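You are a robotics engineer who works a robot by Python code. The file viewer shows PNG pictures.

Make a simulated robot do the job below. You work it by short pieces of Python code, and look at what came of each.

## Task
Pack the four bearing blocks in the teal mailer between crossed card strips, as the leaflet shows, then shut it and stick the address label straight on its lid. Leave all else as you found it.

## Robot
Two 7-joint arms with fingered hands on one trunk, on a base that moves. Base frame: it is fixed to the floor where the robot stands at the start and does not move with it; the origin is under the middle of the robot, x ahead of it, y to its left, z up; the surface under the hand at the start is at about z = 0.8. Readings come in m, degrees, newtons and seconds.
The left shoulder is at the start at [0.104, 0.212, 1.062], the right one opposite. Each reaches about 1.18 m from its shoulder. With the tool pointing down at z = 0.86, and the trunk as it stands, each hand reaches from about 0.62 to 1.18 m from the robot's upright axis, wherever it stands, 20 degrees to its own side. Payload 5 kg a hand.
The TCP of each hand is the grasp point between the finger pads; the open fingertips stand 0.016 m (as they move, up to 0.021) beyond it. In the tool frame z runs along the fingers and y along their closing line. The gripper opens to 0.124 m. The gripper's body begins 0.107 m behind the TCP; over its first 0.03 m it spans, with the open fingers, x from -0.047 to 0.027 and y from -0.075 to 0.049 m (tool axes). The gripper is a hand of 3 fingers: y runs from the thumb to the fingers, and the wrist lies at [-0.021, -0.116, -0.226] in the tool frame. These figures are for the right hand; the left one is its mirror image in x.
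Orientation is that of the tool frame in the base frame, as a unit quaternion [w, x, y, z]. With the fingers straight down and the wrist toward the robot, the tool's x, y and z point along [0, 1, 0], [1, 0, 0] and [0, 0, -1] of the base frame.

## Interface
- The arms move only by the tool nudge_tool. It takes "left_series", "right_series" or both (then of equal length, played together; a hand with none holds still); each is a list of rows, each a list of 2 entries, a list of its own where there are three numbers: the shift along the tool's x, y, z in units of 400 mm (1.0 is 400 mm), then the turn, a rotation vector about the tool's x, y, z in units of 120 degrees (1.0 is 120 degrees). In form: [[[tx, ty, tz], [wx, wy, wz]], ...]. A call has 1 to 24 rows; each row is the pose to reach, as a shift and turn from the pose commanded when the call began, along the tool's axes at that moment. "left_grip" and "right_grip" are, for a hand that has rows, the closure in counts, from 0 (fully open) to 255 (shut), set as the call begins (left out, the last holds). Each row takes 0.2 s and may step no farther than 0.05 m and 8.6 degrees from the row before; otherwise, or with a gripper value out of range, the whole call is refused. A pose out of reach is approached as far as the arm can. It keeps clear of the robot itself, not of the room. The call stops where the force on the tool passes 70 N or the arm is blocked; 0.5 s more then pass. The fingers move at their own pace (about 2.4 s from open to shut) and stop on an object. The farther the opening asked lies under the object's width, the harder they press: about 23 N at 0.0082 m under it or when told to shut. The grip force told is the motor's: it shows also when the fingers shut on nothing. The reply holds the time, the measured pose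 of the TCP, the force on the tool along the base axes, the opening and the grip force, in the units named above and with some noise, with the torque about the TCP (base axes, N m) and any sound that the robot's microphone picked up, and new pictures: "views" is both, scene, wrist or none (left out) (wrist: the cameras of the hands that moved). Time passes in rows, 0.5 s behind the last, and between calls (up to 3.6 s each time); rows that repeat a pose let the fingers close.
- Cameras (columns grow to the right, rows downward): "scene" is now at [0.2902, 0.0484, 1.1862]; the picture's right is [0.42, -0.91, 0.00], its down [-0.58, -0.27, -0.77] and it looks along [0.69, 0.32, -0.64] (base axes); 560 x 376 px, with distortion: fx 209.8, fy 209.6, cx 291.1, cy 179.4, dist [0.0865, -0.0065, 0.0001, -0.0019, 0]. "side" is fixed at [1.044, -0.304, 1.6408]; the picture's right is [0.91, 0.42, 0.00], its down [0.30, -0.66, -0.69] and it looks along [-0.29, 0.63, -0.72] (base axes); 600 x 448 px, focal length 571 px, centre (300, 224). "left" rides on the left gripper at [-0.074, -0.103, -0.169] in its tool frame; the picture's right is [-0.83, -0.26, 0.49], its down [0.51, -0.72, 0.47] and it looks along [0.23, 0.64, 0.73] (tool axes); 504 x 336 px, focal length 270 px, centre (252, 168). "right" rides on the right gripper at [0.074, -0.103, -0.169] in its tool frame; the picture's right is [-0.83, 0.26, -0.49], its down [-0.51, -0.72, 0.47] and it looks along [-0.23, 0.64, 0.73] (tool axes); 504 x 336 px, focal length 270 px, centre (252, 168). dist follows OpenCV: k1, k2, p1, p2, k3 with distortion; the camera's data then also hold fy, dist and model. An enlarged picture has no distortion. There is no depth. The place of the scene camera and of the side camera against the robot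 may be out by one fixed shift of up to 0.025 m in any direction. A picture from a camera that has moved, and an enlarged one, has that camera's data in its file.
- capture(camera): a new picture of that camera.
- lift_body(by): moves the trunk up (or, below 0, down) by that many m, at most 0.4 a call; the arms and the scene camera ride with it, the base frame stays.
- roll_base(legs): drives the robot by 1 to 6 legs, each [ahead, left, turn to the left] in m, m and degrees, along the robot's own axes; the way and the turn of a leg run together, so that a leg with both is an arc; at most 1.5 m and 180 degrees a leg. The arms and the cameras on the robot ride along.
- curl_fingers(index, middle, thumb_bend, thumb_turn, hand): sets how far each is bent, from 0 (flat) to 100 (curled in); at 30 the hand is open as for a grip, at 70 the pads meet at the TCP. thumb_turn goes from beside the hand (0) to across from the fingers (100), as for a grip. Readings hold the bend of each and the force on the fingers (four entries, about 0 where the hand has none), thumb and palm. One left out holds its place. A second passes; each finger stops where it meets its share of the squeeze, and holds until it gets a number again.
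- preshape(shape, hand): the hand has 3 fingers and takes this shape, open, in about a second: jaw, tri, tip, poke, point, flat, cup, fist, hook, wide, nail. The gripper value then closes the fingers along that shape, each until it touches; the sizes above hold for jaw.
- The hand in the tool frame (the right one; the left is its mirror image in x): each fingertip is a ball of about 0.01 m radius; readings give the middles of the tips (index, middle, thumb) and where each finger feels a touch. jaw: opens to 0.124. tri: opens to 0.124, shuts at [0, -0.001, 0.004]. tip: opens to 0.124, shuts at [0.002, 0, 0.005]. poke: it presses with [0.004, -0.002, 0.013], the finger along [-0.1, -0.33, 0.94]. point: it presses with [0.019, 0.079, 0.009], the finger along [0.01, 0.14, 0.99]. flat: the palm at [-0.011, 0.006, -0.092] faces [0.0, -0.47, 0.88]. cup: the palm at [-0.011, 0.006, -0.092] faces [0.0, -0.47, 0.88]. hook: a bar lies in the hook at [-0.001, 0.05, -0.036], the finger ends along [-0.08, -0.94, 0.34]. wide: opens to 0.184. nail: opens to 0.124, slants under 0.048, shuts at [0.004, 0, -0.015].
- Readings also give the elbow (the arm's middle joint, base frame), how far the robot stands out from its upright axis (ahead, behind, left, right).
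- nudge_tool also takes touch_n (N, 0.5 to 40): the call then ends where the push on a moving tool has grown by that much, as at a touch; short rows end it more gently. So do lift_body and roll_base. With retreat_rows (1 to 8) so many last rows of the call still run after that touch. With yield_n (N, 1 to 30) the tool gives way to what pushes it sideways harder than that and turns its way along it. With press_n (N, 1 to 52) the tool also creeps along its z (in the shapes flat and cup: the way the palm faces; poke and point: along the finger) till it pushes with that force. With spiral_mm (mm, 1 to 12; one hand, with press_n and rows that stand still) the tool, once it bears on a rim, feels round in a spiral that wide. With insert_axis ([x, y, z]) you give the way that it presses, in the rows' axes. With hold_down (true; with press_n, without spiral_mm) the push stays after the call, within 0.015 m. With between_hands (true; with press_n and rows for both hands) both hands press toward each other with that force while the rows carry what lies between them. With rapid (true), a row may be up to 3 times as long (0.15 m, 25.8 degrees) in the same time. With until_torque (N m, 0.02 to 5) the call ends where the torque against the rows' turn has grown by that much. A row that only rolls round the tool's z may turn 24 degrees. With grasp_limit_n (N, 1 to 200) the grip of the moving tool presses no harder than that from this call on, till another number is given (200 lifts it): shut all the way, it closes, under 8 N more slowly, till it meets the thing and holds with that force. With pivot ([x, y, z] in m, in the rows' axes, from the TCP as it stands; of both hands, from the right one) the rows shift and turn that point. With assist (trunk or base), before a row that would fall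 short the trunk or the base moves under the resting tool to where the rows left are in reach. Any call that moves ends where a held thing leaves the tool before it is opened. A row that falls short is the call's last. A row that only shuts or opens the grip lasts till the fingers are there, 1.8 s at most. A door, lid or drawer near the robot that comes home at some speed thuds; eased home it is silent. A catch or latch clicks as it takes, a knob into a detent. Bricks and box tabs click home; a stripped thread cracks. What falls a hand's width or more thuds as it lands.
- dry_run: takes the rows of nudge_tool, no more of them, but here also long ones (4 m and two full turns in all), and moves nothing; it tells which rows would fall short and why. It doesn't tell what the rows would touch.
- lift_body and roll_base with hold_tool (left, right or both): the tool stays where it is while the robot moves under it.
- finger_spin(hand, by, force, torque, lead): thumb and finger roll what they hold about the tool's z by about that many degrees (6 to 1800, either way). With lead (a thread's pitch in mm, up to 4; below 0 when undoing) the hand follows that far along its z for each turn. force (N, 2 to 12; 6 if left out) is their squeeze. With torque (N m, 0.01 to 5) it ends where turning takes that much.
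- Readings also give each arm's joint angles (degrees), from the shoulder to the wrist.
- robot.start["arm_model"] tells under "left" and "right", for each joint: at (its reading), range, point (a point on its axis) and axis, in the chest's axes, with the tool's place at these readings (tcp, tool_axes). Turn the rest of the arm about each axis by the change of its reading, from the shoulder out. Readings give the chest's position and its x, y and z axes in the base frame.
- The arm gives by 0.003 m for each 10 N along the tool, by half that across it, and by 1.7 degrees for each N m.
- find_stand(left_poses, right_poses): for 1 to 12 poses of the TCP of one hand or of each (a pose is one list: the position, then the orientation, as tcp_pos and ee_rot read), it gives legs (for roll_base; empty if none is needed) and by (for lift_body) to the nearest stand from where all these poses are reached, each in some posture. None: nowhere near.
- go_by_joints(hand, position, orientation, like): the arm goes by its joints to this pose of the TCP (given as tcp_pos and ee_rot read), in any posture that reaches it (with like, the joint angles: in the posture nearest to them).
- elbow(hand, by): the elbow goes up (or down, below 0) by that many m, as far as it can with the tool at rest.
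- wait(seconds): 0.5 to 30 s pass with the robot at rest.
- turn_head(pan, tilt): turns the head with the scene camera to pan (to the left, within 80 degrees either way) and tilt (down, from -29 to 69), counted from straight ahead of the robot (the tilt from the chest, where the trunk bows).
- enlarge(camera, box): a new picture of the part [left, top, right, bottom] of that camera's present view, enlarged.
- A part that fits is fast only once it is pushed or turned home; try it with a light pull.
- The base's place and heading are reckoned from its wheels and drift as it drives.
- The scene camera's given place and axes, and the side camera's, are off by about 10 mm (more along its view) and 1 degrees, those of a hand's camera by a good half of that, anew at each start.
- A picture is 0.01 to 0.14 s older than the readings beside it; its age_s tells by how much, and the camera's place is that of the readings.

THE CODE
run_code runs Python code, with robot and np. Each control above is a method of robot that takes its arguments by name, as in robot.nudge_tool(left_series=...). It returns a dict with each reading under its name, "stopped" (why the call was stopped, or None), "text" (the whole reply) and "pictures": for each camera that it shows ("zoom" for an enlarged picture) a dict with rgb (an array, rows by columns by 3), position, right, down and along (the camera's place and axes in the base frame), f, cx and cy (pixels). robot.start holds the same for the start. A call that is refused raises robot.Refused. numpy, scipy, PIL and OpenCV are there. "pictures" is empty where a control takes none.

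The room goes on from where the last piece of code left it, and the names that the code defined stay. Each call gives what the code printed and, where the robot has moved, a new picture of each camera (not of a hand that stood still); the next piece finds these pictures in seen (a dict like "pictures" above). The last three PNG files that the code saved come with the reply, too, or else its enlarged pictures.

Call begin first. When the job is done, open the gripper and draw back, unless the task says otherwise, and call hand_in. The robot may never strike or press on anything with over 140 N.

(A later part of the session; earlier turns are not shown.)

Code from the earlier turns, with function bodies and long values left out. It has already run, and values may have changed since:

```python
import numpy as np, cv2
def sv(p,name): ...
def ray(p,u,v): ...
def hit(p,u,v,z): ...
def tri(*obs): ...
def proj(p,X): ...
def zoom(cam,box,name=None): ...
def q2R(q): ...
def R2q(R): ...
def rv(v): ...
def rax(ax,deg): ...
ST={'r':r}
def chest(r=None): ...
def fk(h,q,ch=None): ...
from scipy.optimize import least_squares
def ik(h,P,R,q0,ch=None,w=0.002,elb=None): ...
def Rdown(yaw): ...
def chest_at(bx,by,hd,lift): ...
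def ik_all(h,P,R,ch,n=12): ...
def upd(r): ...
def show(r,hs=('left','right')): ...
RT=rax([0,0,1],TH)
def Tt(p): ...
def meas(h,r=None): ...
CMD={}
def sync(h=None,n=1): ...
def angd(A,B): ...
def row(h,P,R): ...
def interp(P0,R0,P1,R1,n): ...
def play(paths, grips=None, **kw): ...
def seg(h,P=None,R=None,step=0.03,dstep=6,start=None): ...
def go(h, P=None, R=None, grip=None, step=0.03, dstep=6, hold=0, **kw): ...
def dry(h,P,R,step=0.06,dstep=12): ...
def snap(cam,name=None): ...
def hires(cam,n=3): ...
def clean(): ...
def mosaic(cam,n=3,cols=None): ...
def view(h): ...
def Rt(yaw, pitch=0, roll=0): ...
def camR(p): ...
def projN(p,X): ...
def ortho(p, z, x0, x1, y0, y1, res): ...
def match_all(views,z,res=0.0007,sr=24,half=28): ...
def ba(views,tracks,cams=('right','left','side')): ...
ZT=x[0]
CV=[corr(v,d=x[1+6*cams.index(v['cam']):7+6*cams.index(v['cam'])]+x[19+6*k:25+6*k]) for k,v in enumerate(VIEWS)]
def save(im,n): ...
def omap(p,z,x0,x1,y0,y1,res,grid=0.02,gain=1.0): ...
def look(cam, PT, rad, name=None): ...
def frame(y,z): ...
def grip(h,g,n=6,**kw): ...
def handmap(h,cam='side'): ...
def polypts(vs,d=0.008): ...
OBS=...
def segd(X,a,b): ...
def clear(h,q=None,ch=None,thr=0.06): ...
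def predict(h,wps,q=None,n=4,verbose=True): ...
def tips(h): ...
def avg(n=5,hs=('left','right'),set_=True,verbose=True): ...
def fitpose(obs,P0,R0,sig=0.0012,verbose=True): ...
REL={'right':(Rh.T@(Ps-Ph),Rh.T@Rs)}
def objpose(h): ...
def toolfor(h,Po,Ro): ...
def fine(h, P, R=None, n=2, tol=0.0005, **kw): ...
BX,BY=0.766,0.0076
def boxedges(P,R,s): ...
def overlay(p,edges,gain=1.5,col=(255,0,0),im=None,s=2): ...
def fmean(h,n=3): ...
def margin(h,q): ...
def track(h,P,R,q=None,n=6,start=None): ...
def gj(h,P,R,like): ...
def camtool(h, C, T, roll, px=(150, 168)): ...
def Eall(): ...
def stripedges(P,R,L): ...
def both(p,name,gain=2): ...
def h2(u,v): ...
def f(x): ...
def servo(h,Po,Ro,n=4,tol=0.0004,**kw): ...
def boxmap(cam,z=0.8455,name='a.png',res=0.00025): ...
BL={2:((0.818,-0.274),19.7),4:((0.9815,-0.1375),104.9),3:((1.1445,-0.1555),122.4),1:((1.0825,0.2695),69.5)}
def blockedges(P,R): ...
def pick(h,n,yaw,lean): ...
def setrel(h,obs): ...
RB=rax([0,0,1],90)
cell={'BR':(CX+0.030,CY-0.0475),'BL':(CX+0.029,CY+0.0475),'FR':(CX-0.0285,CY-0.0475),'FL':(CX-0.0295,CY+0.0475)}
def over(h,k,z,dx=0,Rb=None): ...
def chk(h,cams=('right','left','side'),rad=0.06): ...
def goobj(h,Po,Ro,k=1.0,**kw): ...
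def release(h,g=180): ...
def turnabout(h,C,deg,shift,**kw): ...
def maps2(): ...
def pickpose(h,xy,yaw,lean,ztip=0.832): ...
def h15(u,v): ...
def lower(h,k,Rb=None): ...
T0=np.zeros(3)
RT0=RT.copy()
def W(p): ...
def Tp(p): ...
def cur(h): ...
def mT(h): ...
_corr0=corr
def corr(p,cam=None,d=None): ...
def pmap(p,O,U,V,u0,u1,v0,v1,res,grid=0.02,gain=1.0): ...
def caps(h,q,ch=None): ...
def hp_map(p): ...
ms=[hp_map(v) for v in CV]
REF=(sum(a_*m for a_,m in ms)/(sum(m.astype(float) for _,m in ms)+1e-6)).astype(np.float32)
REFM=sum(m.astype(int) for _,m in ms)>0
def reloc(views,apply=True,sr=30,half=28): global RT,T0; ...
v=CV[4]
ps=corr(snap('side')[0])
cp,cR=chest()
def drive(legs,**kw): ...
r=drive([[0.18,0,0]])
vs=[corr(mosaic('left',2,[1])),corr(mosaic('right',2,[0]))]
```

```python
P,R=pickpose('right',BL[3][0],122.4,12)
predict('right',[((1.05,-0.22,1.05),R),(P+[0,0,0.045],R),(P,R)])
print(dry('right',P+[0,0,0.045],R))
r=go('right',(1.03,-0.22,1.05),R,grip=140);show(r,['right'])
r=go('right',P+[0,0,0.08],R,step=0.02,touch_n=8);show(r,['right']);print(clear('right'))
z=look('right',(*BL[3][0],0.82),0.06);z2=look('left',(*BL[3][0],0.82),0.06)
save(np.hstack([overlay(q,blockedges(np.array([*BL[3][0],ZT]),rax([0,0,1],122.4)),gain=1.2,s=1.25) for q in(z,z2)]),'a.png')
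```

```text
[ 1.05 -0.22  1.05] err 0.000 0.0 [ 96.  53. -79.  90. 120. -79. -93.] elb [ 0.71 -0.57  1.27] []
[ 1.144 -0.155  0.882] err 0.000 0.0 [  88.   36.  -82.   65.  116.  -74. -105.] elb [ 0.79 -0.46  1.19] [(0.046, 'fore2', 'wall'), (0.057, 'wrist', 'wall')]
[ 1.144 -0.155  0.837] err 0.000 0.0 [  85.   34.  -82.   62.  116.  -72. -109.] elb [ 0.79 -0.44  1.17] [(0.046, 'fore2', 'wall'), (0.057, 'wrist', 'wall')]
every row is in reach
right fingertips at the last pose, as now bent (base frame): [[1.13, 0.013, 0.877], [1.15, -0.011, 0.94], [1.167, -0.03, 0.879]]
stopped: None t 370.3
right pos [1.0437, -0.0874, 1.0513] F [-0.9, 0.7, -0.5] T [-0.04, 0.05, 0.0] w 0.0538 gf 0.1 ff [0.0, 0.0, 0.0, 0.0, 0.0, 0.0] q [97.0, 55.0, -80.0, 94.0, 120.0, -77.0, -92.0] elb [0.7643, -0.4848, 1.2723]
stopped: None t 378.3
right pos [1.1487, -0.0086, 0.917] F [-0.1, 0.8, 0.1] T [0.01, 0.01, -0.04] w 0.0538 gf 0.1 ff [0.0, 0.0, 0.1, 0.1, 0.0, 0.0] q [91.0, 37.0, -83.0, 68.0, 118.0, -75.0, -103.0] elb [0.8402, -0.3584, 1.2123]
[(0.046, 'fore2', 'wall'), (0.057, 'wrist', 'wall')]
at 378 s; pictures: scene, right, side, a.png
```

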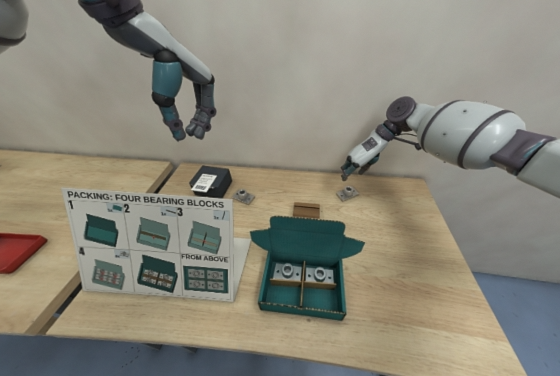

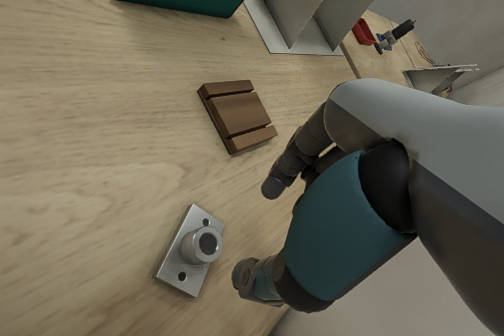

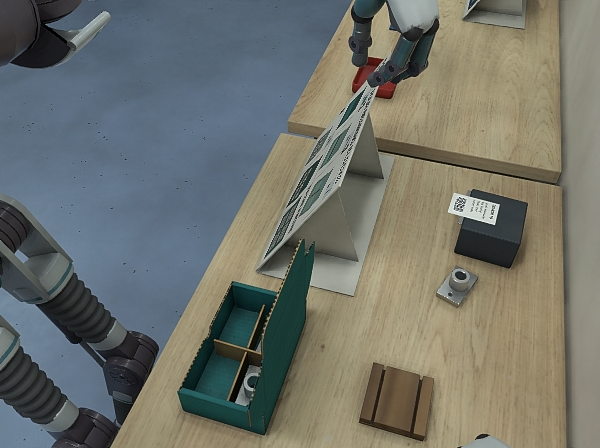

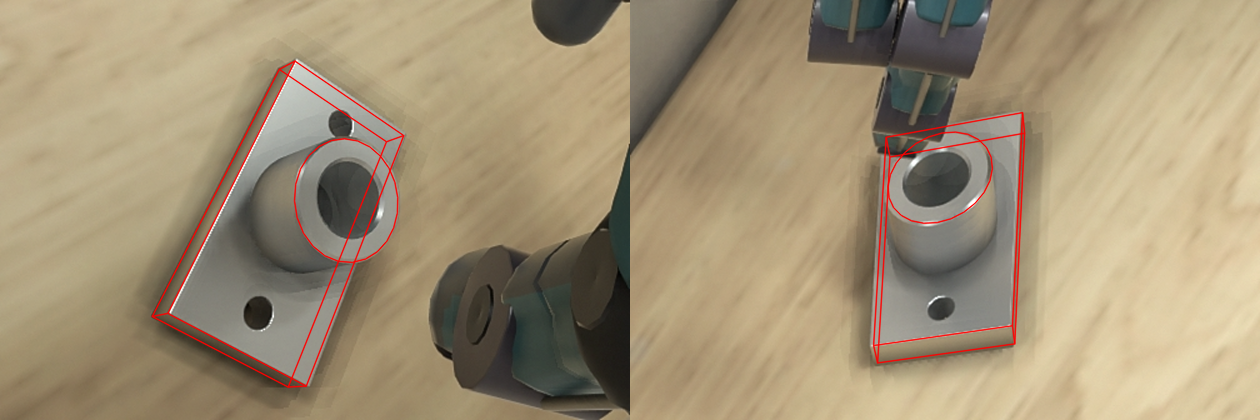

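```python
r=pick('right',3,122.4,12)
cell['FR']=(0.7385,-0.0435)
w=[toolfor('right',(1.05,-0.22,0.93),rax([0,0,1],110)),toolfor('right',(0.9,-0.27,0.93),RB),toolfor('right',(0.76,-0.25,0.93),RB),toolfor('right',(0.745,-0.1,0.92),RB),over('right','FR',0.90),over('right','FR',0.87)]
predict('right',w+[over('right','FR',0.805)])
z=look('right',objpose('right')[0]+[0,0,0.015],0.055);z2=look('left',objpose('right')[0]+[0,0,0.015],0.055)
save(np.hstack([overlay(q,blockedges(*objpose('right')),gain=1.2,s=1.25) for q in(z,z2)]),'a.png')
print(dry('right',*over('right','FR',0.805),step=0.1))
```

```text
[(0.046, 'fore2', 'wall'), (0.057, 'wrist', 'wall')]
[(0.046, 'fore2', 'wall'), (0.057, 'wrist', 'wall')] err [ 0.0013  0.0004 -0.    ]
stopped: None t 384.6
right pos [1.1489, -0.0078, 0.8367] F [0.6, -0.4, 0.5] T [0.0, 0.01, 0.01] w 0.0264 gf 17.7 ff [16.0, 0.0, 0.0, 0.1, 16.4, 0.1] q [85.0, 34.0, -83.0, 62.0, 116.0, -72.0, -109.0] elb [0.8345, -0.3398, 1.1755]
  | right_touch: [[0.0, 0.0151, 0.0054], -, [-0.0009, -0.0181, 0.0037]]
[[ 1.1322 -0.1376  0.8313]
 [ 1.1436 -0.1591  0.9084]
 [ 1.1592 -0.1766  0.8339]]
stopped: None t 385.8
right pos [1.1482, -0.0075, 0.8676] F [0.1, 0.2, -2.4] T [-0.02, 0.0, -0.01] w 0.026 gf 18.3 ff [16.0, 0.0, 0.0, 0.0, 15.9, 0.1] q [88.0, 35.0, -83.0, 64.0, 117.0, -73.0, -106.0] elb [0.8381, -0.3475, 1.1861]
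  | right_touch: [[-0.0002, 0.0154, 0.0064], -, [-0.0012, -0.018, 0.0035]]
(array([ 0.4463, -0.0579, -2.    ]), array([-0.0267, -0.0117, -0.01  ]))
[ 1.05  -0.219  0.965] err 0.000 0.0 [ 91.  55. -82.  92. 115. -65. -86.] elb [ 0.69 -0.58  1.24] []
[ 0.901 -0.269  0.965] err 0.000 0.0 [ 87.  77. -85. 120. 103. -47. -61.] elb [ 0.54 -0.67  1.28] []
[ 0.761 -0.249  0.965] err 0.000 0.0 [ 84.  88. -88. 139.  93. -41. -52.] elb [ 0.44 -0.69  1.31] []
[ 0.746 -0.099  0.955] err 0.005 1.8 [ 79.  68. -85. 143.  67. -47. -19.] elb [ 0.59 -0.64  1.22] [(0.056, 'palm', 'lid')]
[ 0.739 -0.043  0.935] err 0.003 0.9 [ 69.  58. -79. 143.  56. -54. -10.] elb [ 0.62 -0.59  1.16] [(0.058, 'palm', 'lid')]
[ 0.739 -0.043  0.905] err 0.000 0.0 [ 66.  58. -80. 142.  51. -53. -10.] elb [ 0.61 -0.59  1.14] []
[ 0.739 -0.043  0.84 ] err 0.000 0.0 [ 61.  57. -82. 137.  45. -48. -12.] elb [ 0.6  -0.59  1.12] []
every row is in reach
right fingertips at the last pose, as now bent (base frame): [[0.729, 0.073, 0.836], [0.73, 0.048, 0.913], [0.735, 0.027, 0.838]]
at 387 s; pictures: scene, right, side, a.png
```

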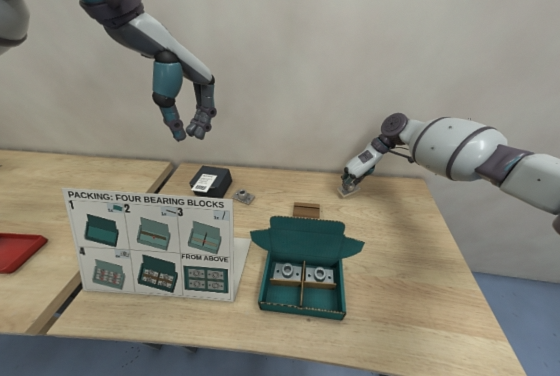

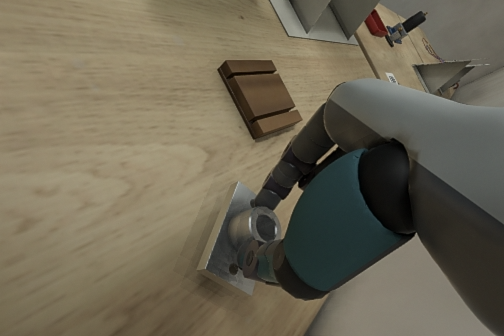

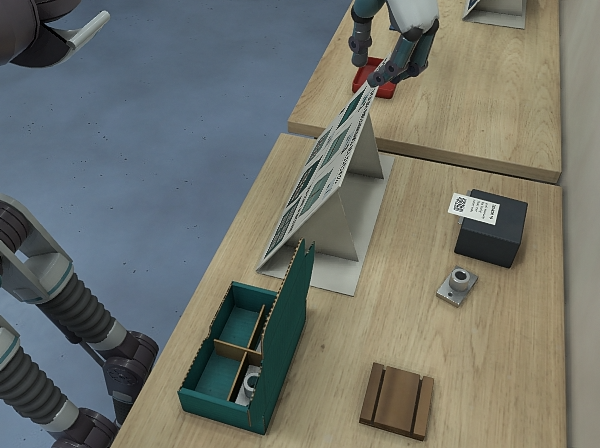

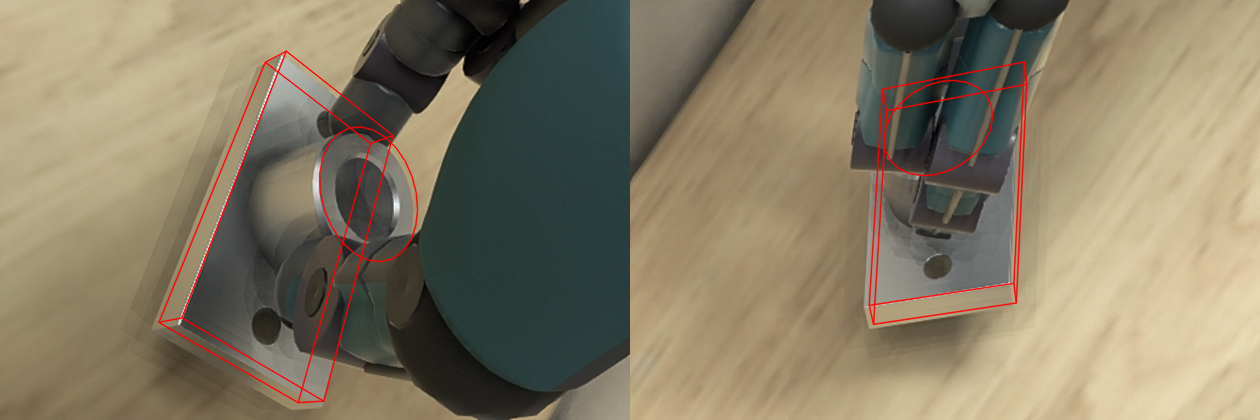

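```python
r=go('right',cur('right')[0]+[-0.01,-0.01,0.06],step=0.02)
r=go('right',*toolfor('right',(0.98,-0.3,0.95),RB),step=0.02);show(r,['right'])
upd(robot.preshape(shape='tip',hand='left'))
Rv=Rt(-20,25,0);Pv=np.array((1.06,0.42,1.17))
predict('left',[(Pv,Rv)])
r=go('left',Pv,Rv,grip=155);show(r,['left'])
zl=look('left',(1.1,0.35,0.86),0.12,'a.png');zs_=look('side',(1.1,0.37,0.86),0.09,'b.png')
save(np.hstack([omap(q,0.885,1.02,1.2,0.22,0.46,0.0004,grid=0.01,gain=1.2) for q in(zl,zs_)]),'c.png')
```

```text
stopped: None t 390.8
right pos [1.0047, -0.1719, 0.9853] F [0.2, -0.5, -1.7] T [-0.01, 0.02, 0.0] w 0.026 gf 17.7 ff [15.8, 0.1, 0.1, 0.1, 15.5, 0.0] q [90.0, 72.0, -82.0, 108.0, 110.0, -54.0, -68.0] elb [0.6554, -0.5704, 1.2724]
  | right_touch: [[-0.0005, 0.0153, 0.0059], -, [-0.0005, -0.0177, 0.0041]]
[1.06 0.42 1.17] err 0.000 0.0 [102.  60. -71.  90.  85. -93.   8.] elb [0.66 0.61 1.31] []
stopped: None t 394.4
left pos [0.9892, 0.5496, 1.1701] F [-0.6, -0.2, -0.2] T [0.01, 0.0, -0.01] w 0.0478 gf 0.1 ff [0.1, 0.0, 0.0, 0.0, 0.0, 0.0] q [102.0, 60.0, -70.0, 90.0, 86.0, -93.0, 8.0] elb [0.5707, 0.6932, 1.3106]
  | right_touch: [[-0.0006, 0.0144, 0.0048], -, [-0.001, -0.0184, 0.0038]]
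at 394 s; pictures: scene, right, left, side, a.png, b.png, c.png
```

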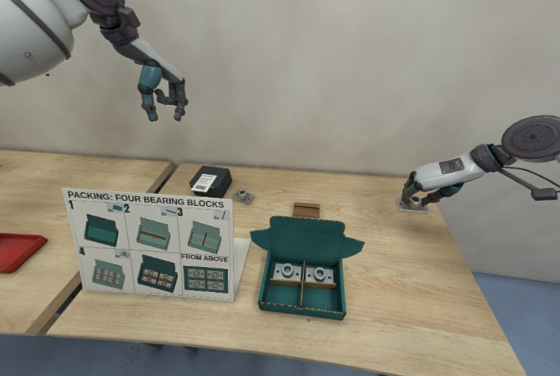

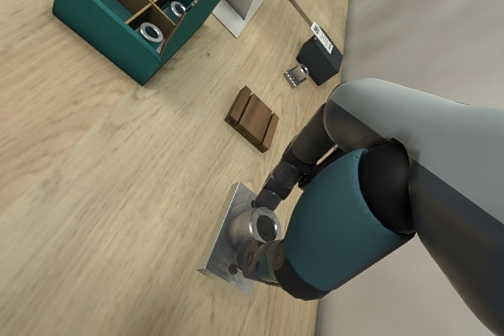

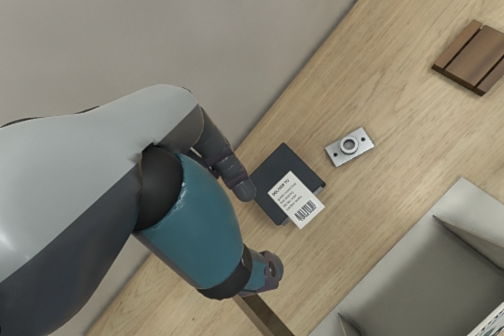

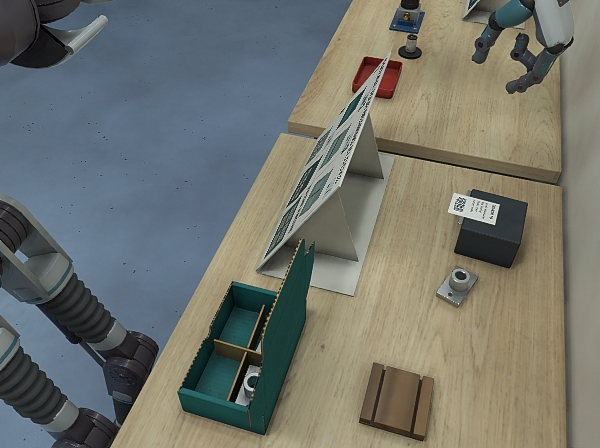

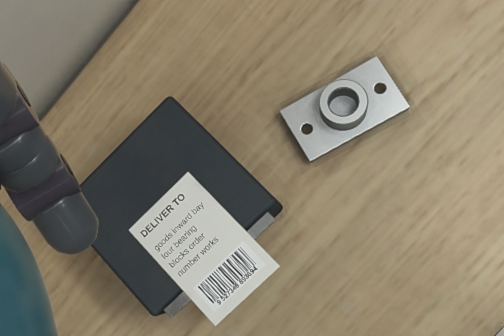

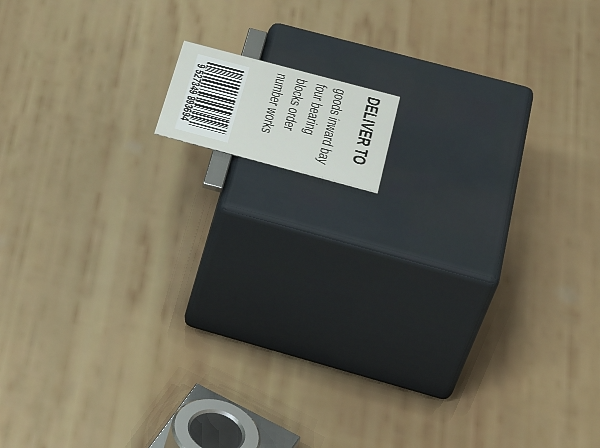

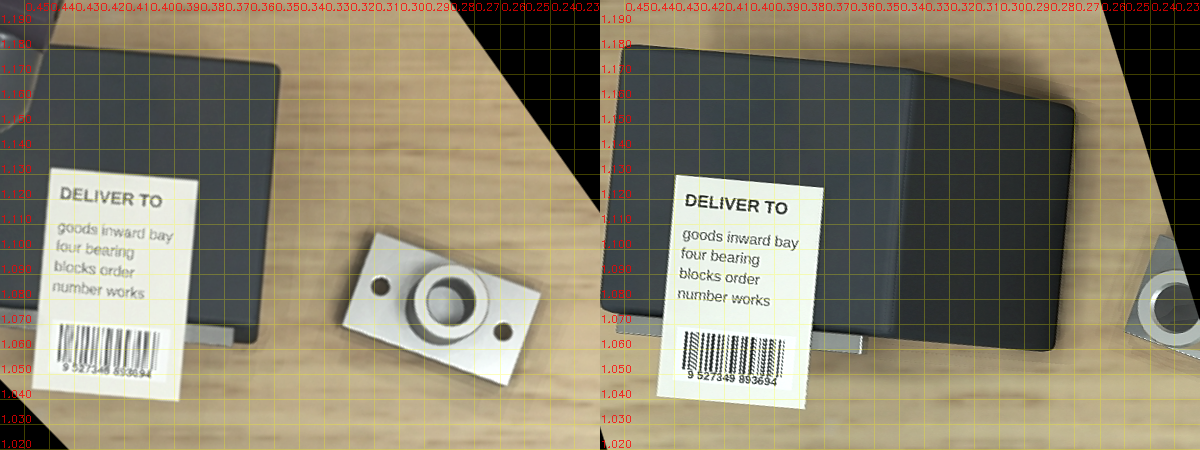

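```python
LAB=[]
for ul,us in(((189,171),(379,193)),((129,229),(399,96)),((216,326),(183,41)),((279,265),(154,133))):
    X,e=tri((zl,*ul),(zs_,*us));LAB.append(Tp(X));print(Tp(X),e)
for ul,us in(((170,95),(502,280)),((283,208),(215,211)),((155,317),(270,24)),((275,219),(203,185))):
    X,e=tri((zl,*ul),(zs_,*us));print('disp',Tp(X),e)
OBS['disp']=np.array([(x,y,z) for x in np.linspace(1.06,1.18,12) for y in np.linspace(0.348,0.465,12) for z in(0.84,0.875)])
P,R=pickpose('left',BL[1][0],-110.5,4)
predict('left',[((1.08,0.28,1.15),R),(P+[0,0,0.1],R),(P,R)])
```

```text
[1.1281 0.3803 0.8766] [0.0012 0.0012]
[1.133  0.4401 0.8767] [0.0019 0.0019]
[1.0434 0.4488 0.8748] [0.0016 0.0016]
[1.0389 0.3889 0.8752] [0.0021 0.0021]
disp [1.1765 0.3475 0.8755] [0.0005 0.0005]
disp [1.0652 0.358  0.869 ] [0.0008 0.0008]
disp [1.0783 0.4746 0.8716] [0.0019 0.0019]
disp [1.0613 0.3671 0.8732] [0.0019 0.0019]
[1.08 0.28 1.15] err 0.000 0.0 [ 93.  48. -59.  81. 113. -96. -77.] elb [0.73 0.55 1.26] []
[1.082 0.268 0.937] err 0.000 0.0 [ 79.  46. -64.  78. 107. -84. -87.] elb [0.71 0.54 1.17] [(0.011, 'fore', 'leaf')]
[1.082 0.268 0.837] err 0.000 0.0 [ 74.  43. -65.  71. 105. -79. -94.] elb [0.71 0.52 1.13] [(-0.05, 'fore', 'leaf'), (0.027, 'thumb', 'disp')]
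at 394 s; pictures: none, as the robot has not moved
```

```python
r=go('left',(1.08,0.28,1.15),R);show(r,['left'])
r=upd(robot.elbow(hand='left',by=0.2));show(r,['left'])
predict('left',[(P+[0,0,0.2],R),(P+[0,0,0.1],R),(P,R)])
r=go('left',P+[0,0,0.2],R);show(r,['left']);print(clear('left'))
predict('left',[(P+[0,0,0.1],R),(P,R)])
```

```text
stopped: None t 398.2
left pos [1.0269, 0.4154, 1.1504] F [-0.3, -0.1, 0.0] T [0.01, -0.01, 0.01] w 0.0478 gf 0.1 ff [0.0, 0.1, 0.0, 0.0, 0.0, 0.1] q [94.0, 49.0, -61.0, 82.0, 114.0, -95.0, -76.0] elb [0.6458, 0.647, 1.2586]
  | right_touch: [[0.0007, 0.0151, 0.005], -, [-0.0018, -0.0179, 0.0039]]
stopped: None t 400.6
left pos [1.0276, 0.412, 1.1505] F [0.7, 0.3, -0.1] T [-0.01, 0.01, 0.01] w 0.0478 gf 0.0 ff [0.0, 0.1, 0.0, 0.0, 0.0, 0.0] q [132.0, 48.0, -124.0, 81.0, 147.0, -74.0, -95.0] elb [0.6341, 0.637, 1.4537]
  | right_touch: [[-0.0001, 0.0146, 0.0042], -, [-0.0013, -0.0186, 0.0039]]
[1.082 0.268 1.037] err 0.000 0.0 [ 124.   46. -125.   81.  146.  -66.  -99.] elb [0.74 0.54 1.41] []
[1.082 0.268 0.937] err 0.000 0.0 [ 116.   44. -125.   77.  146.  -61. -105.] elb [0.76 0.53 1.36] []
[1.082 0.268 0.837] err 0.000 0.0 [ 106.   41. -125.   71.  147.  -58. -111.] elb [0.77 0.51 1.3 ] [(0.027, 'thumb', 'disp')]
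stopped: None t 402.0
left pos [1.031, 0.4041, 1.0366] F [-0.3, 0.0, -0.2] T [0.03, -0.01, -0.02] w 0.0478 gf 0.0 ff [0.0, 0.0, 0.1, 0.1, 0.0, 0.0] q [118.0, 49.0, -114.0, 81.0, 138.0, -69.0, -94.0] elb [0.6531, 0.6455, 1.3704]
  | right_touch: [[0.0003, 0.0151, 0.0046], -, [-0.0014, -0.0182, 0.0038]]
[]
[1.082 0.268 0.937] err 0.000 0.0 [ 110.   46. -115.   78.  138.  -64. -100.] elb [0.75 0.54 1.33] []
[1.082 0.268 0.837] err 0.000 0.0 [ 102.   43. -115.   71.  138.  -60. -106.] elb [0.76 0.52 1.27] [(0.027, 'thumb', 'disp'), (0.047, 'fore', 'leaf')]
at 402 s; pictures: scene, left, side
```

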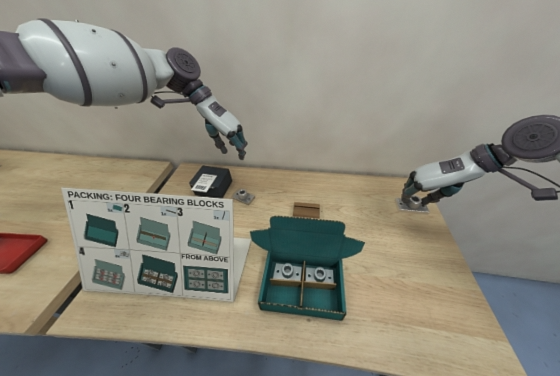

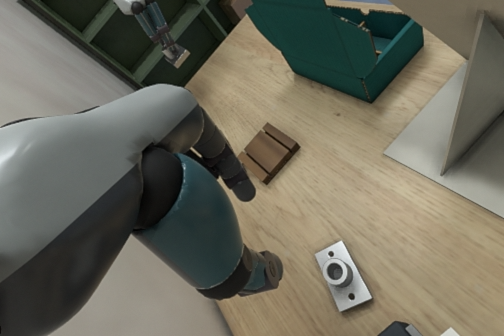

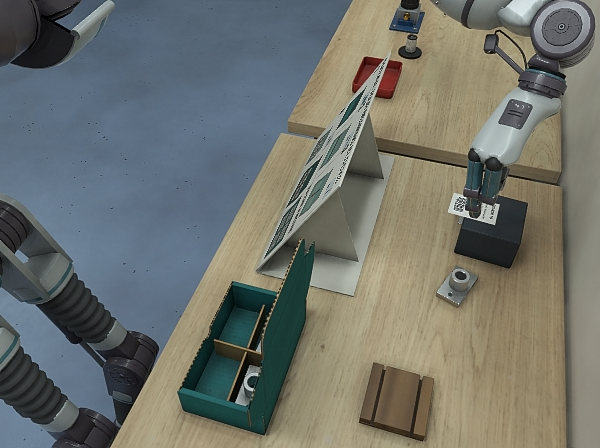

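```python
def minclear(h,objs=('leaf','lid')):
    c_=[d for d,k,o in clear(h) if o in objs];return min(c_) if c_ else 0.06
ok=True
for dz in(0.12,0.06,0.045):
    r=go('left',P+[0,0,dz],R,step=0.02);print(dz,np.round(r['left_joint angles']),clear('left'))
q=predict('left',[(P,R)])
z=look('left',(*BL[1][0],0.82),0.06);z2=look('side',(*BL[1][0],0.82),0.06)
save(overlay(z,blockedges(np.array([*BL[1][0],ZT]),rax([0,0,1],69.5)),gain=1.2,s=1.25),'a.png');save(overlay(z2,blockedges(np.array([*BL[1][0],ZT]),rax([0,0,1],69.5)),gain=1.2,s=1.25),'b.png')
```

```text
0.12 [ 112.   47. -115.   79.  137.  -65.  -98.] []
0.06 [ 107.   46. -115.   76.  138.  -62. -102.] []
0.045 [ 106.   45. -115.   75.  138.  -62. -103.] []
[1.082 0.268 0.837] err 0.000 0.0 [ 102.   43. -115.   72.  138.  -60. -106.] elb [0.76 0.52 1.27] [(0.027, 'thumb', 'disp'), (0.046, 'fore', 'leaf')]
at 405 s; pictures: scene, left, side, a.png, b.png
```

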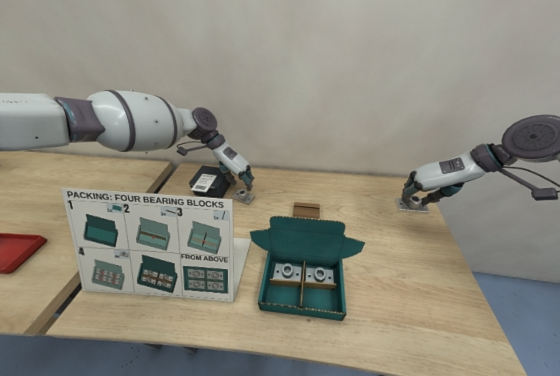

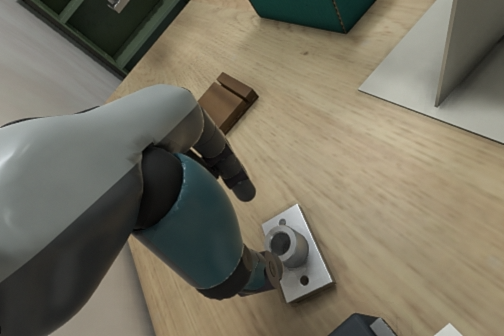

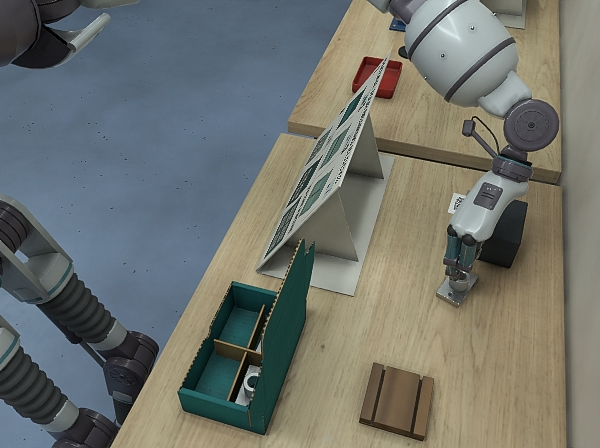

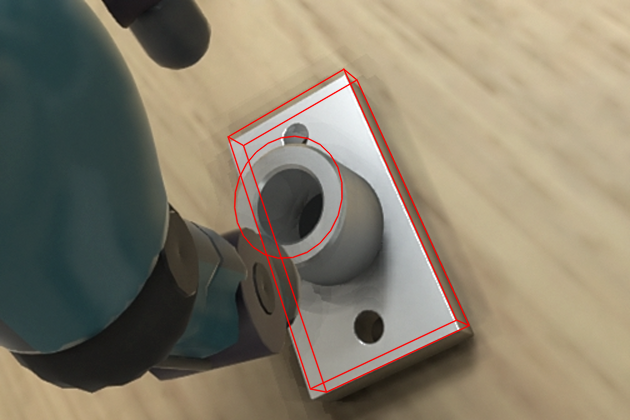

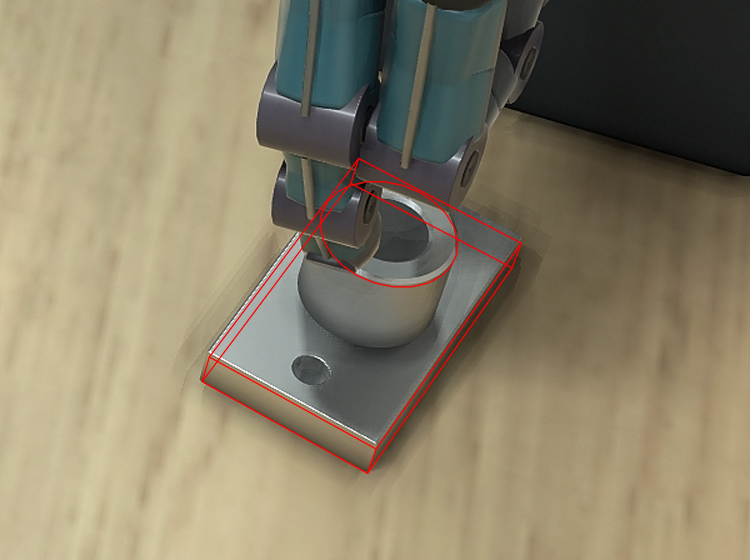

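```python
BL[1]=((1.083,0.2715),69.5)
P,R=pickpose('left',BL[1][0],-110.5,4)
r=goobj_=go('left',P+(cur('left')[0]-mT('left')[0])*0.6,R,step=0.008,touch_n=4);print(clear('left'),mT('left')[0]-P)
if not r['stopped']:
    if np.linalg.norm(mT('left')[0]-P)>0.002: print(fine('left',P,R,n=1))
    r=grip('left',255,n=9,grasp_limit_n=18);show(r,['left']);print(tips('left'))
    Ph,Rh=mT('left');REL['left']=(Rh.T@(np.array([*BL[1][0],ZT])-Ph),Rh.T@rax([0,0,1],-110.5))
    r=go('left',cur('left')[0]+[0,0,0.03],step=0.008);print(fmean('left',2))
    z=look('left',objpose('left')[0]+[0,0,0.015],0.055);z2=look('side',objpose('left')[0]+[0,0,0.015],0.055)
    save(overlay(z,blockedges(*objpose('left')),gain=1.2,s=1.5),'a.png');save(overlay(z2,blockedges(*objpose('left')),gain=1.2,s=1.5),'b.png')
    r=go('left',cur('left')[0]+[0,-0.01,0.32],step=0.025);show(r,['left'])
```

```text
[(0.025, 'thumb', 'disp'), (0.044, 'fore', 'leaf')] [-0.0011 -0.0005 -0.    ]
stopped: None t 410.4
left pos [1.0316, 0.4051, 0.8366] F [-0.2, -0.6, 0.2] T [0.0, 0.02, 0.01] w 0.0274 gf 15.3 ff [11.9, 0.0, 0.1, 0.1, 12.0, 0.0] q [101.0, 44.0, -114.0, 71.0, 138.0, -60.0, -106.0] elb [0.6842, 0.6177, 1.2715]
  | left_touch: [[-0.0003, 0.0158, 0.0052], -, [0.0018, -0.0167, 0.0043]]
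  | right_touch: [[-0.0007, 0.0149, 0.0044], -, [-0.0008, -0.0184, 0.0042]]
[[1.0715 0.2496 0.832 ]
 [1.0898 0.2698 0.9086]
 [1.0907 0.293  0.8337]]
(array([ 0.6566,  1.1753, -1.2   ]), array([-0.0287, -0.0265,  0.005 ]))
stopped: None t 415.7
left pos [1.032, 0.3961, 1.1864] F [-0.2, -0.9, -1.6] T [0.01, 0.01, -0.01] w 0.0278 gf 17.9 ff [15.8, 0.0, 0.0, 0.0, 15.6, 0.0] q [127.0, 49.0, -111.0, 81.0, 140.0, -79.0, -87.0] elb [0.6387, 0.6396, 1.4326]
  | left_touch: [[-0.0008, 0.016, 0.0047], -, [0.0021, -0.0167, 0.0032]]
  | right_touch: [[0.0, 0.0148, 0.006], -, [-0.0007, -0.0179, 0.0043]]
at 416 s; pictures: scene, left, side, a.png, b.png
```

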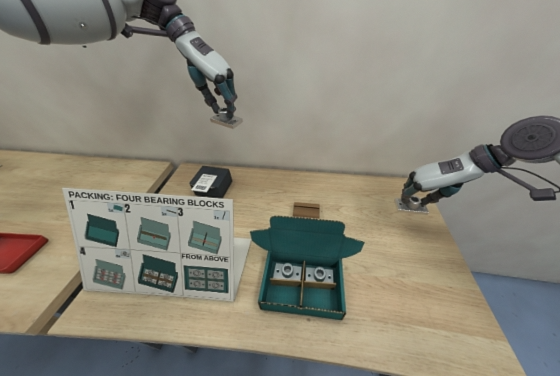

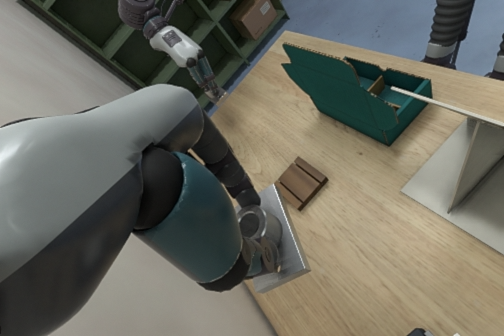

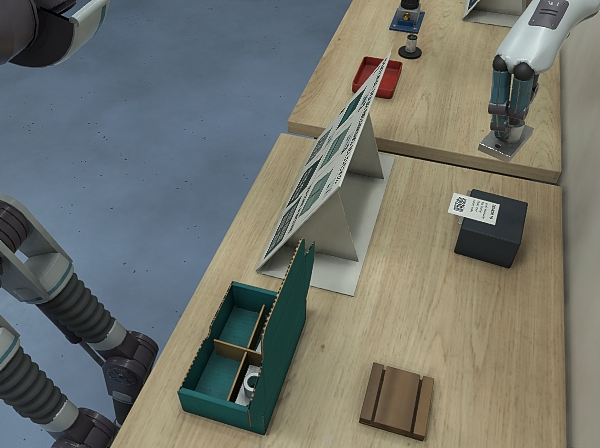

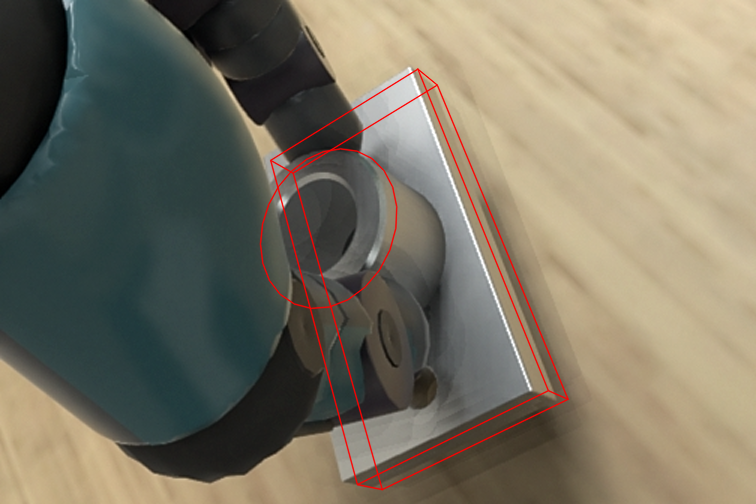

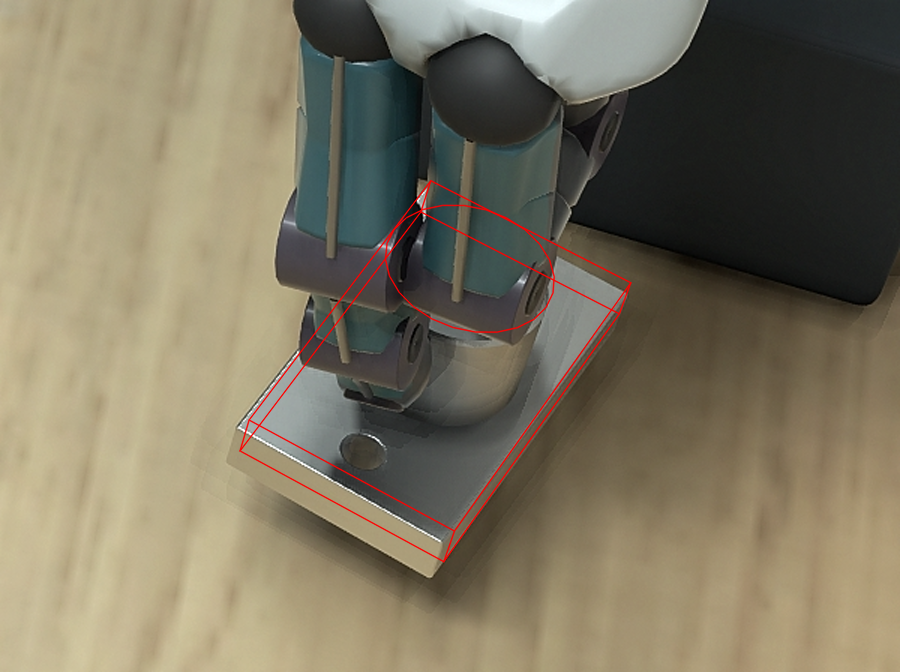

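```python
RBL=rax([0,0,1],-90)
r=go('left',*toolfor('left',(1.04,0.24,1.16),rax([0,0,1],-60)));show(r,['left'])
r=drive([[-0.18,0,0]])
vs=[corr(mosaic('left',2,[1])),corr(mosaic('right',2,[0]))]
reloc(vs[:1],apply=False);reloc(vs[1:],apply=False);reloc(vs);clean()
p=boxmap('left',0.8455,'a.png');p=boxmap('side',0.8455,'b.png')
```

```text
stopped: None t 418.0
left pos [0.9927, 0.3676, 1.1968] F [-0.3, 0.2, -1.9] T [0.06, 0.01, -0.03] w 0.0278 gf 18.3 ff [15.8, 0.0, 0.1, 0.1, 15.5, 0.0] q [143.0, 58.0, -123.0, 107.0, 117.0, -47.0, -24.0] elb [0.5443, 0.6848, 1.4685]
  | left_touch: [[-0.001, 0.0161, 0.005], -, [0.0026, -0.0179, 0.0028]]
  | right_touch: [[0.0002, 0.0143, 0.0051], -, [-0.002, -0.0184, 0.0045]]
None [0.1762, 0.0264, 7.4] [0.1844 0.0043 0.    ]
reloc n 324 shift mm [3.6 2.5] deg -0.1 med 0.3039128459585843
reloc n 93 shift mm [ 5.6 -1.1] deg -0.16 med 0.20178616594673793
reloc n 417 shift mm [3.7 2.1] deg -0.05 med 0.5232532807245802
at 421 s; pictures: scene, right, left, side, a.png, b.png
```

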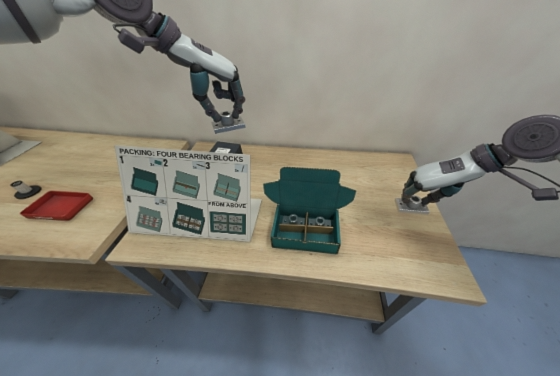

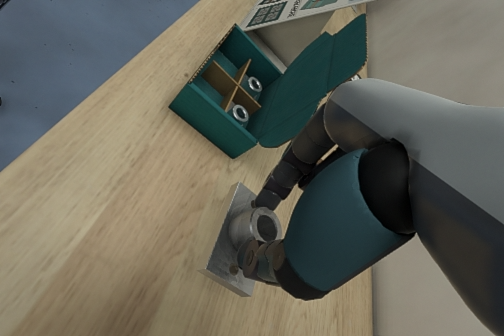

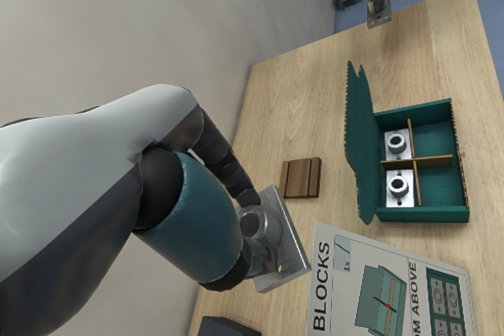

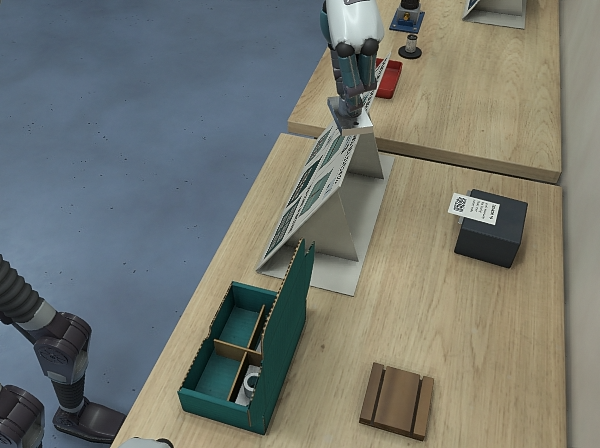

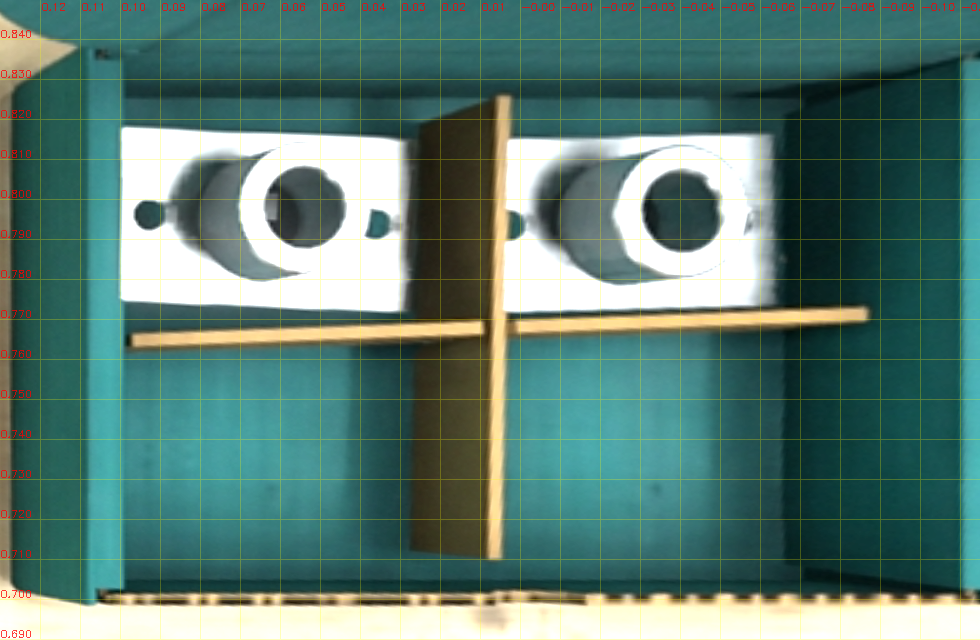

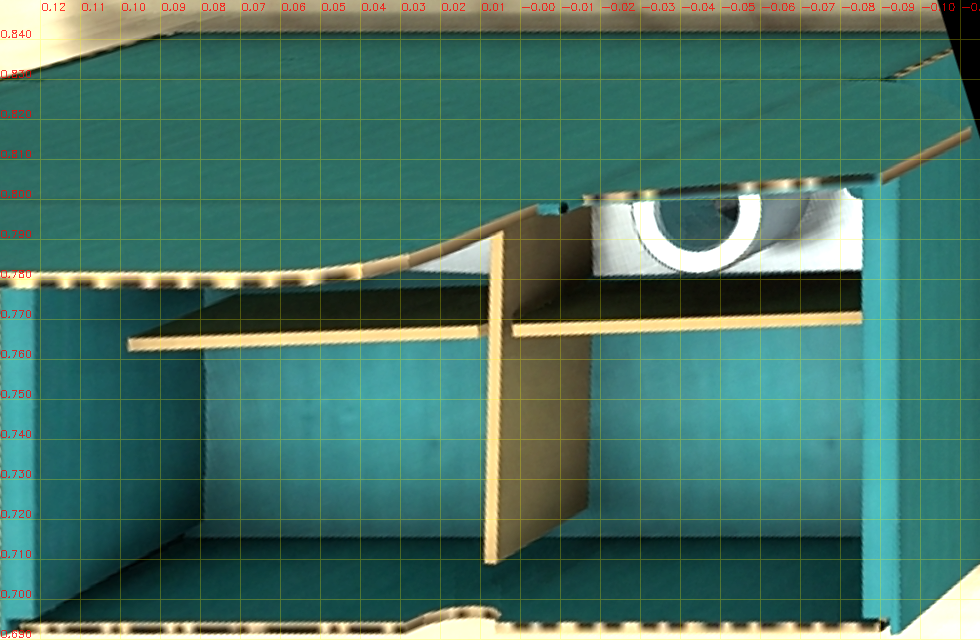

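```python
cell['FR']=(0.7395,-0.0415)
w=[toolfor('right',(0.76,-0.25,0.93),RB),toolfor('right',(0.745,-0.1,0.92),RB),over('right','FR',0.90),over('right','FR',0.872)]
predict('right',w+[over('right','FR',0.805)])
for x_ in w[:-1]: r=go('right',*x_,step=0.02)
r=go('right',*w[-1],step=0.012,touch_n=4)
r=goobj('right',(*cell['FR'],0.851),RB,k=0.7,step=0.008,touch_n=3);show(r,['right']);print(objpose('right')[0]-[*cell['FR'],0])
zs=chk('right',('right','left'))
```

```text
[ 0.761 -0.249  0.965] err 0.000 0.0 [ 90.  71. -86. 116. 103. -48. -59.] elb [ 0.4  -0.65  1.27] []
[ 0.746 -0.099  0.955] err 0.000 0.0 [ 90.  58. -89. 121.  84. -46. -33.] elb [ 0.5  -0.59  1.24] []
[ 0.74  -0.041  0.935] err 0.000 0.0 [ 89.  51. -90. 121.  76. -45. -25.] elb [ 0.53 -0.56  1.22] []
[ 0.74  -0.041  0.907] err 0.000 0.0 [ 87.  51. -91. 119.  74. -43. -25.] elb [ 0.53 -0.55  1.21] []
[ 0.74  -0.041  0.84 ] err 0.000 0.0 [ 82.  49. -93. 115.  70. -39. -27.] elb [ 0.53 -0.54  1.18] []
stopped: None t 428.2
right pos [0.7366, 0.0557, 0.8852] F [0.2, 0.6, -0.8] T [-0.04, 0.0, 0.03] w 0.0261 gf 17.5 ff [15.7, 0.0, 0.0, 0.1, 15.5, 0.1] q [86.0, 50.0, -92.0, 118.0, 73.0, -42.0, -26.0] elb [0.6025, -0.4778, 1.1952]
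  | left_touch: [[0.0002, 0.0158, 0.0046], -, [0.0017, -0.0164, 0.0028]]
  | right_touch: [[-0.0004, 0.0141, 0.0051], -, [-0.0005, -0.0176, 0.0036]]
[0.0001 0.0001 0.8499]
at 428 s; pictures: scene, right, side, a.png, b.png
```

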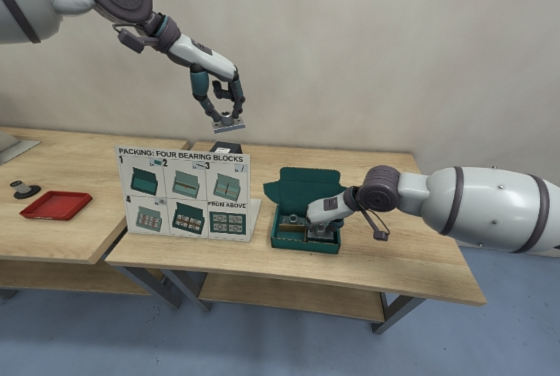

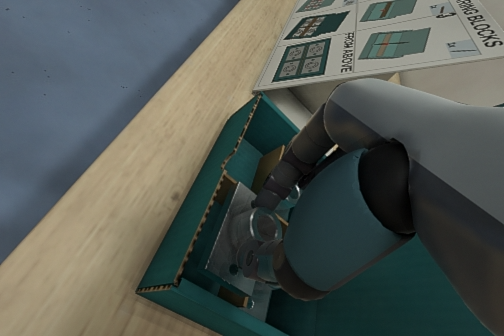

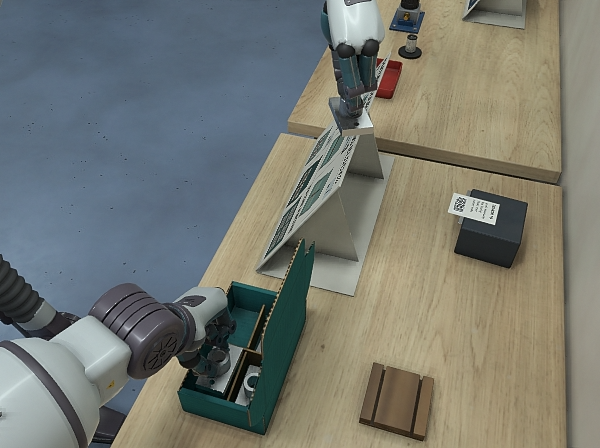

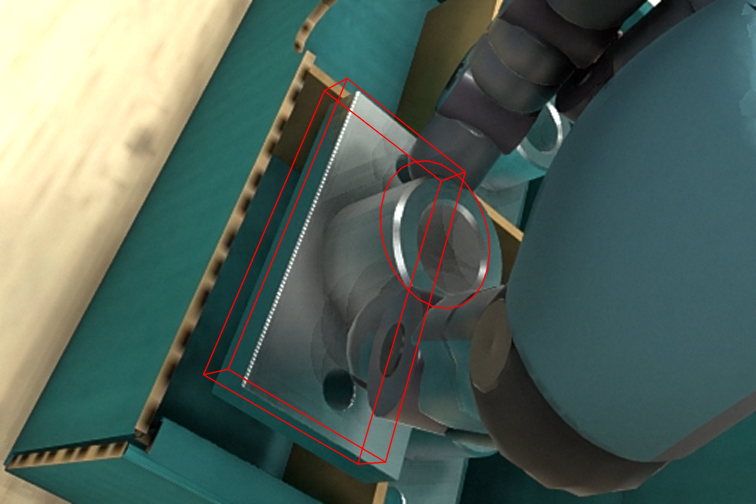

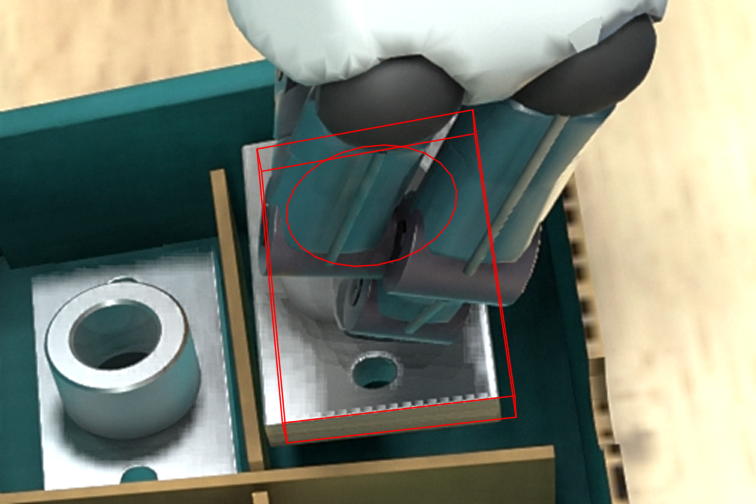

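```python
Ph,Rh=mT('right');REL['right']=(REL['right'][0]+Rh.T@np.array([0.003,-0.0018,0]),REL['right'][1])
cell['FR']=(0.7395,-0.042)
if lower('right','FR'):
    r=release('right',184)
    r=go('right',(0.74,-0.2,1.02),step=0.025)
    p=boxmap('left',0.8455,'a.png')
    z=look('left',objpose('left')[0]+[0,0,0.015],0.055);z2=look('side',objpose('left')[0]+[0,0,0.015],0.055)
    save(overlay(z,blockedges(*objpose('left')),gain=1.2,s=1.5),'b.png');save(overlay(z2,blockedges(*objpose('left')),gain=1.2,s=1.5),'c.png')
```

```text
[ 0.0009 -0.0002  0.8489]
[0.0004 0.0001 0.8213]
STOP stopped in row 11 (right hand): the force on the tool changed by as much as was asked; the commanded pose now lies on the row's line, as far along as the tool got
stopped: stopped in row 11 (right hand): the force on the tool changed by as much as was asked; the commanded pose now lies on the row's line, as far along as the tool got t 433.2
right pos [0.7348, 0.0558, 0.8413] F [0.0, -0.2, -0.2] T [0.03, 0.0, 0.01] w 0.0268 gf 17.9 ff [15.7, 0.0, 0.0, 0.1, 16.0, 0.0] q [83.0, 49.0, -93.0, 115.0, 70.0, -39.0, -27.0] elb [0.5978, -0.4736, 1.179]
  | left_touch: [[-0.0005, 0.0146, 0.0046], -, [0.0019, -0.0169, 0.0044]]
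  | right_touch: [[-0.0009, 0.014, 0.0051], -, [-0.0005, -0.0172, 0.0043]]
[ 0.0014 -0.0009  0.806 ] (array([ 1.0144, -0.7356, -0.25  ]), array([ 0.0099, -0.0013, -0.005 ]))
stopped: None t 436.2
right pos [0.7346, 0.0559, 0.8414] F [-0.7, -0.2, -0.7] T [-0.03, -0.04, 0.0] w 0.035 gf 0.0 ff [0.0, 0.0, 0.0, 0.1, 0.3, 0.1] q [83.0, 49.0, -93.0, 115.0, 70.0, -39.0, -27.0] elb [0.5978, -0.4736, 1.179]
  | left_touch: [[-0.0004, 0.0149, 0.0051], -, [0.0018, -0.0169, 0.0038]]
[[0.0012, 0.0268, 0.0046], [-0.0129, -0.004, -0.0586], [0.0009, -0.0292, 0.0038]]
[-0.1, -1.5, 0.1] [0.0, 0.0, 0.0, 0.0, 0.1, 0.1]
at 441 s; pictures: scene, right, side, a.png, b.png, c.png
```

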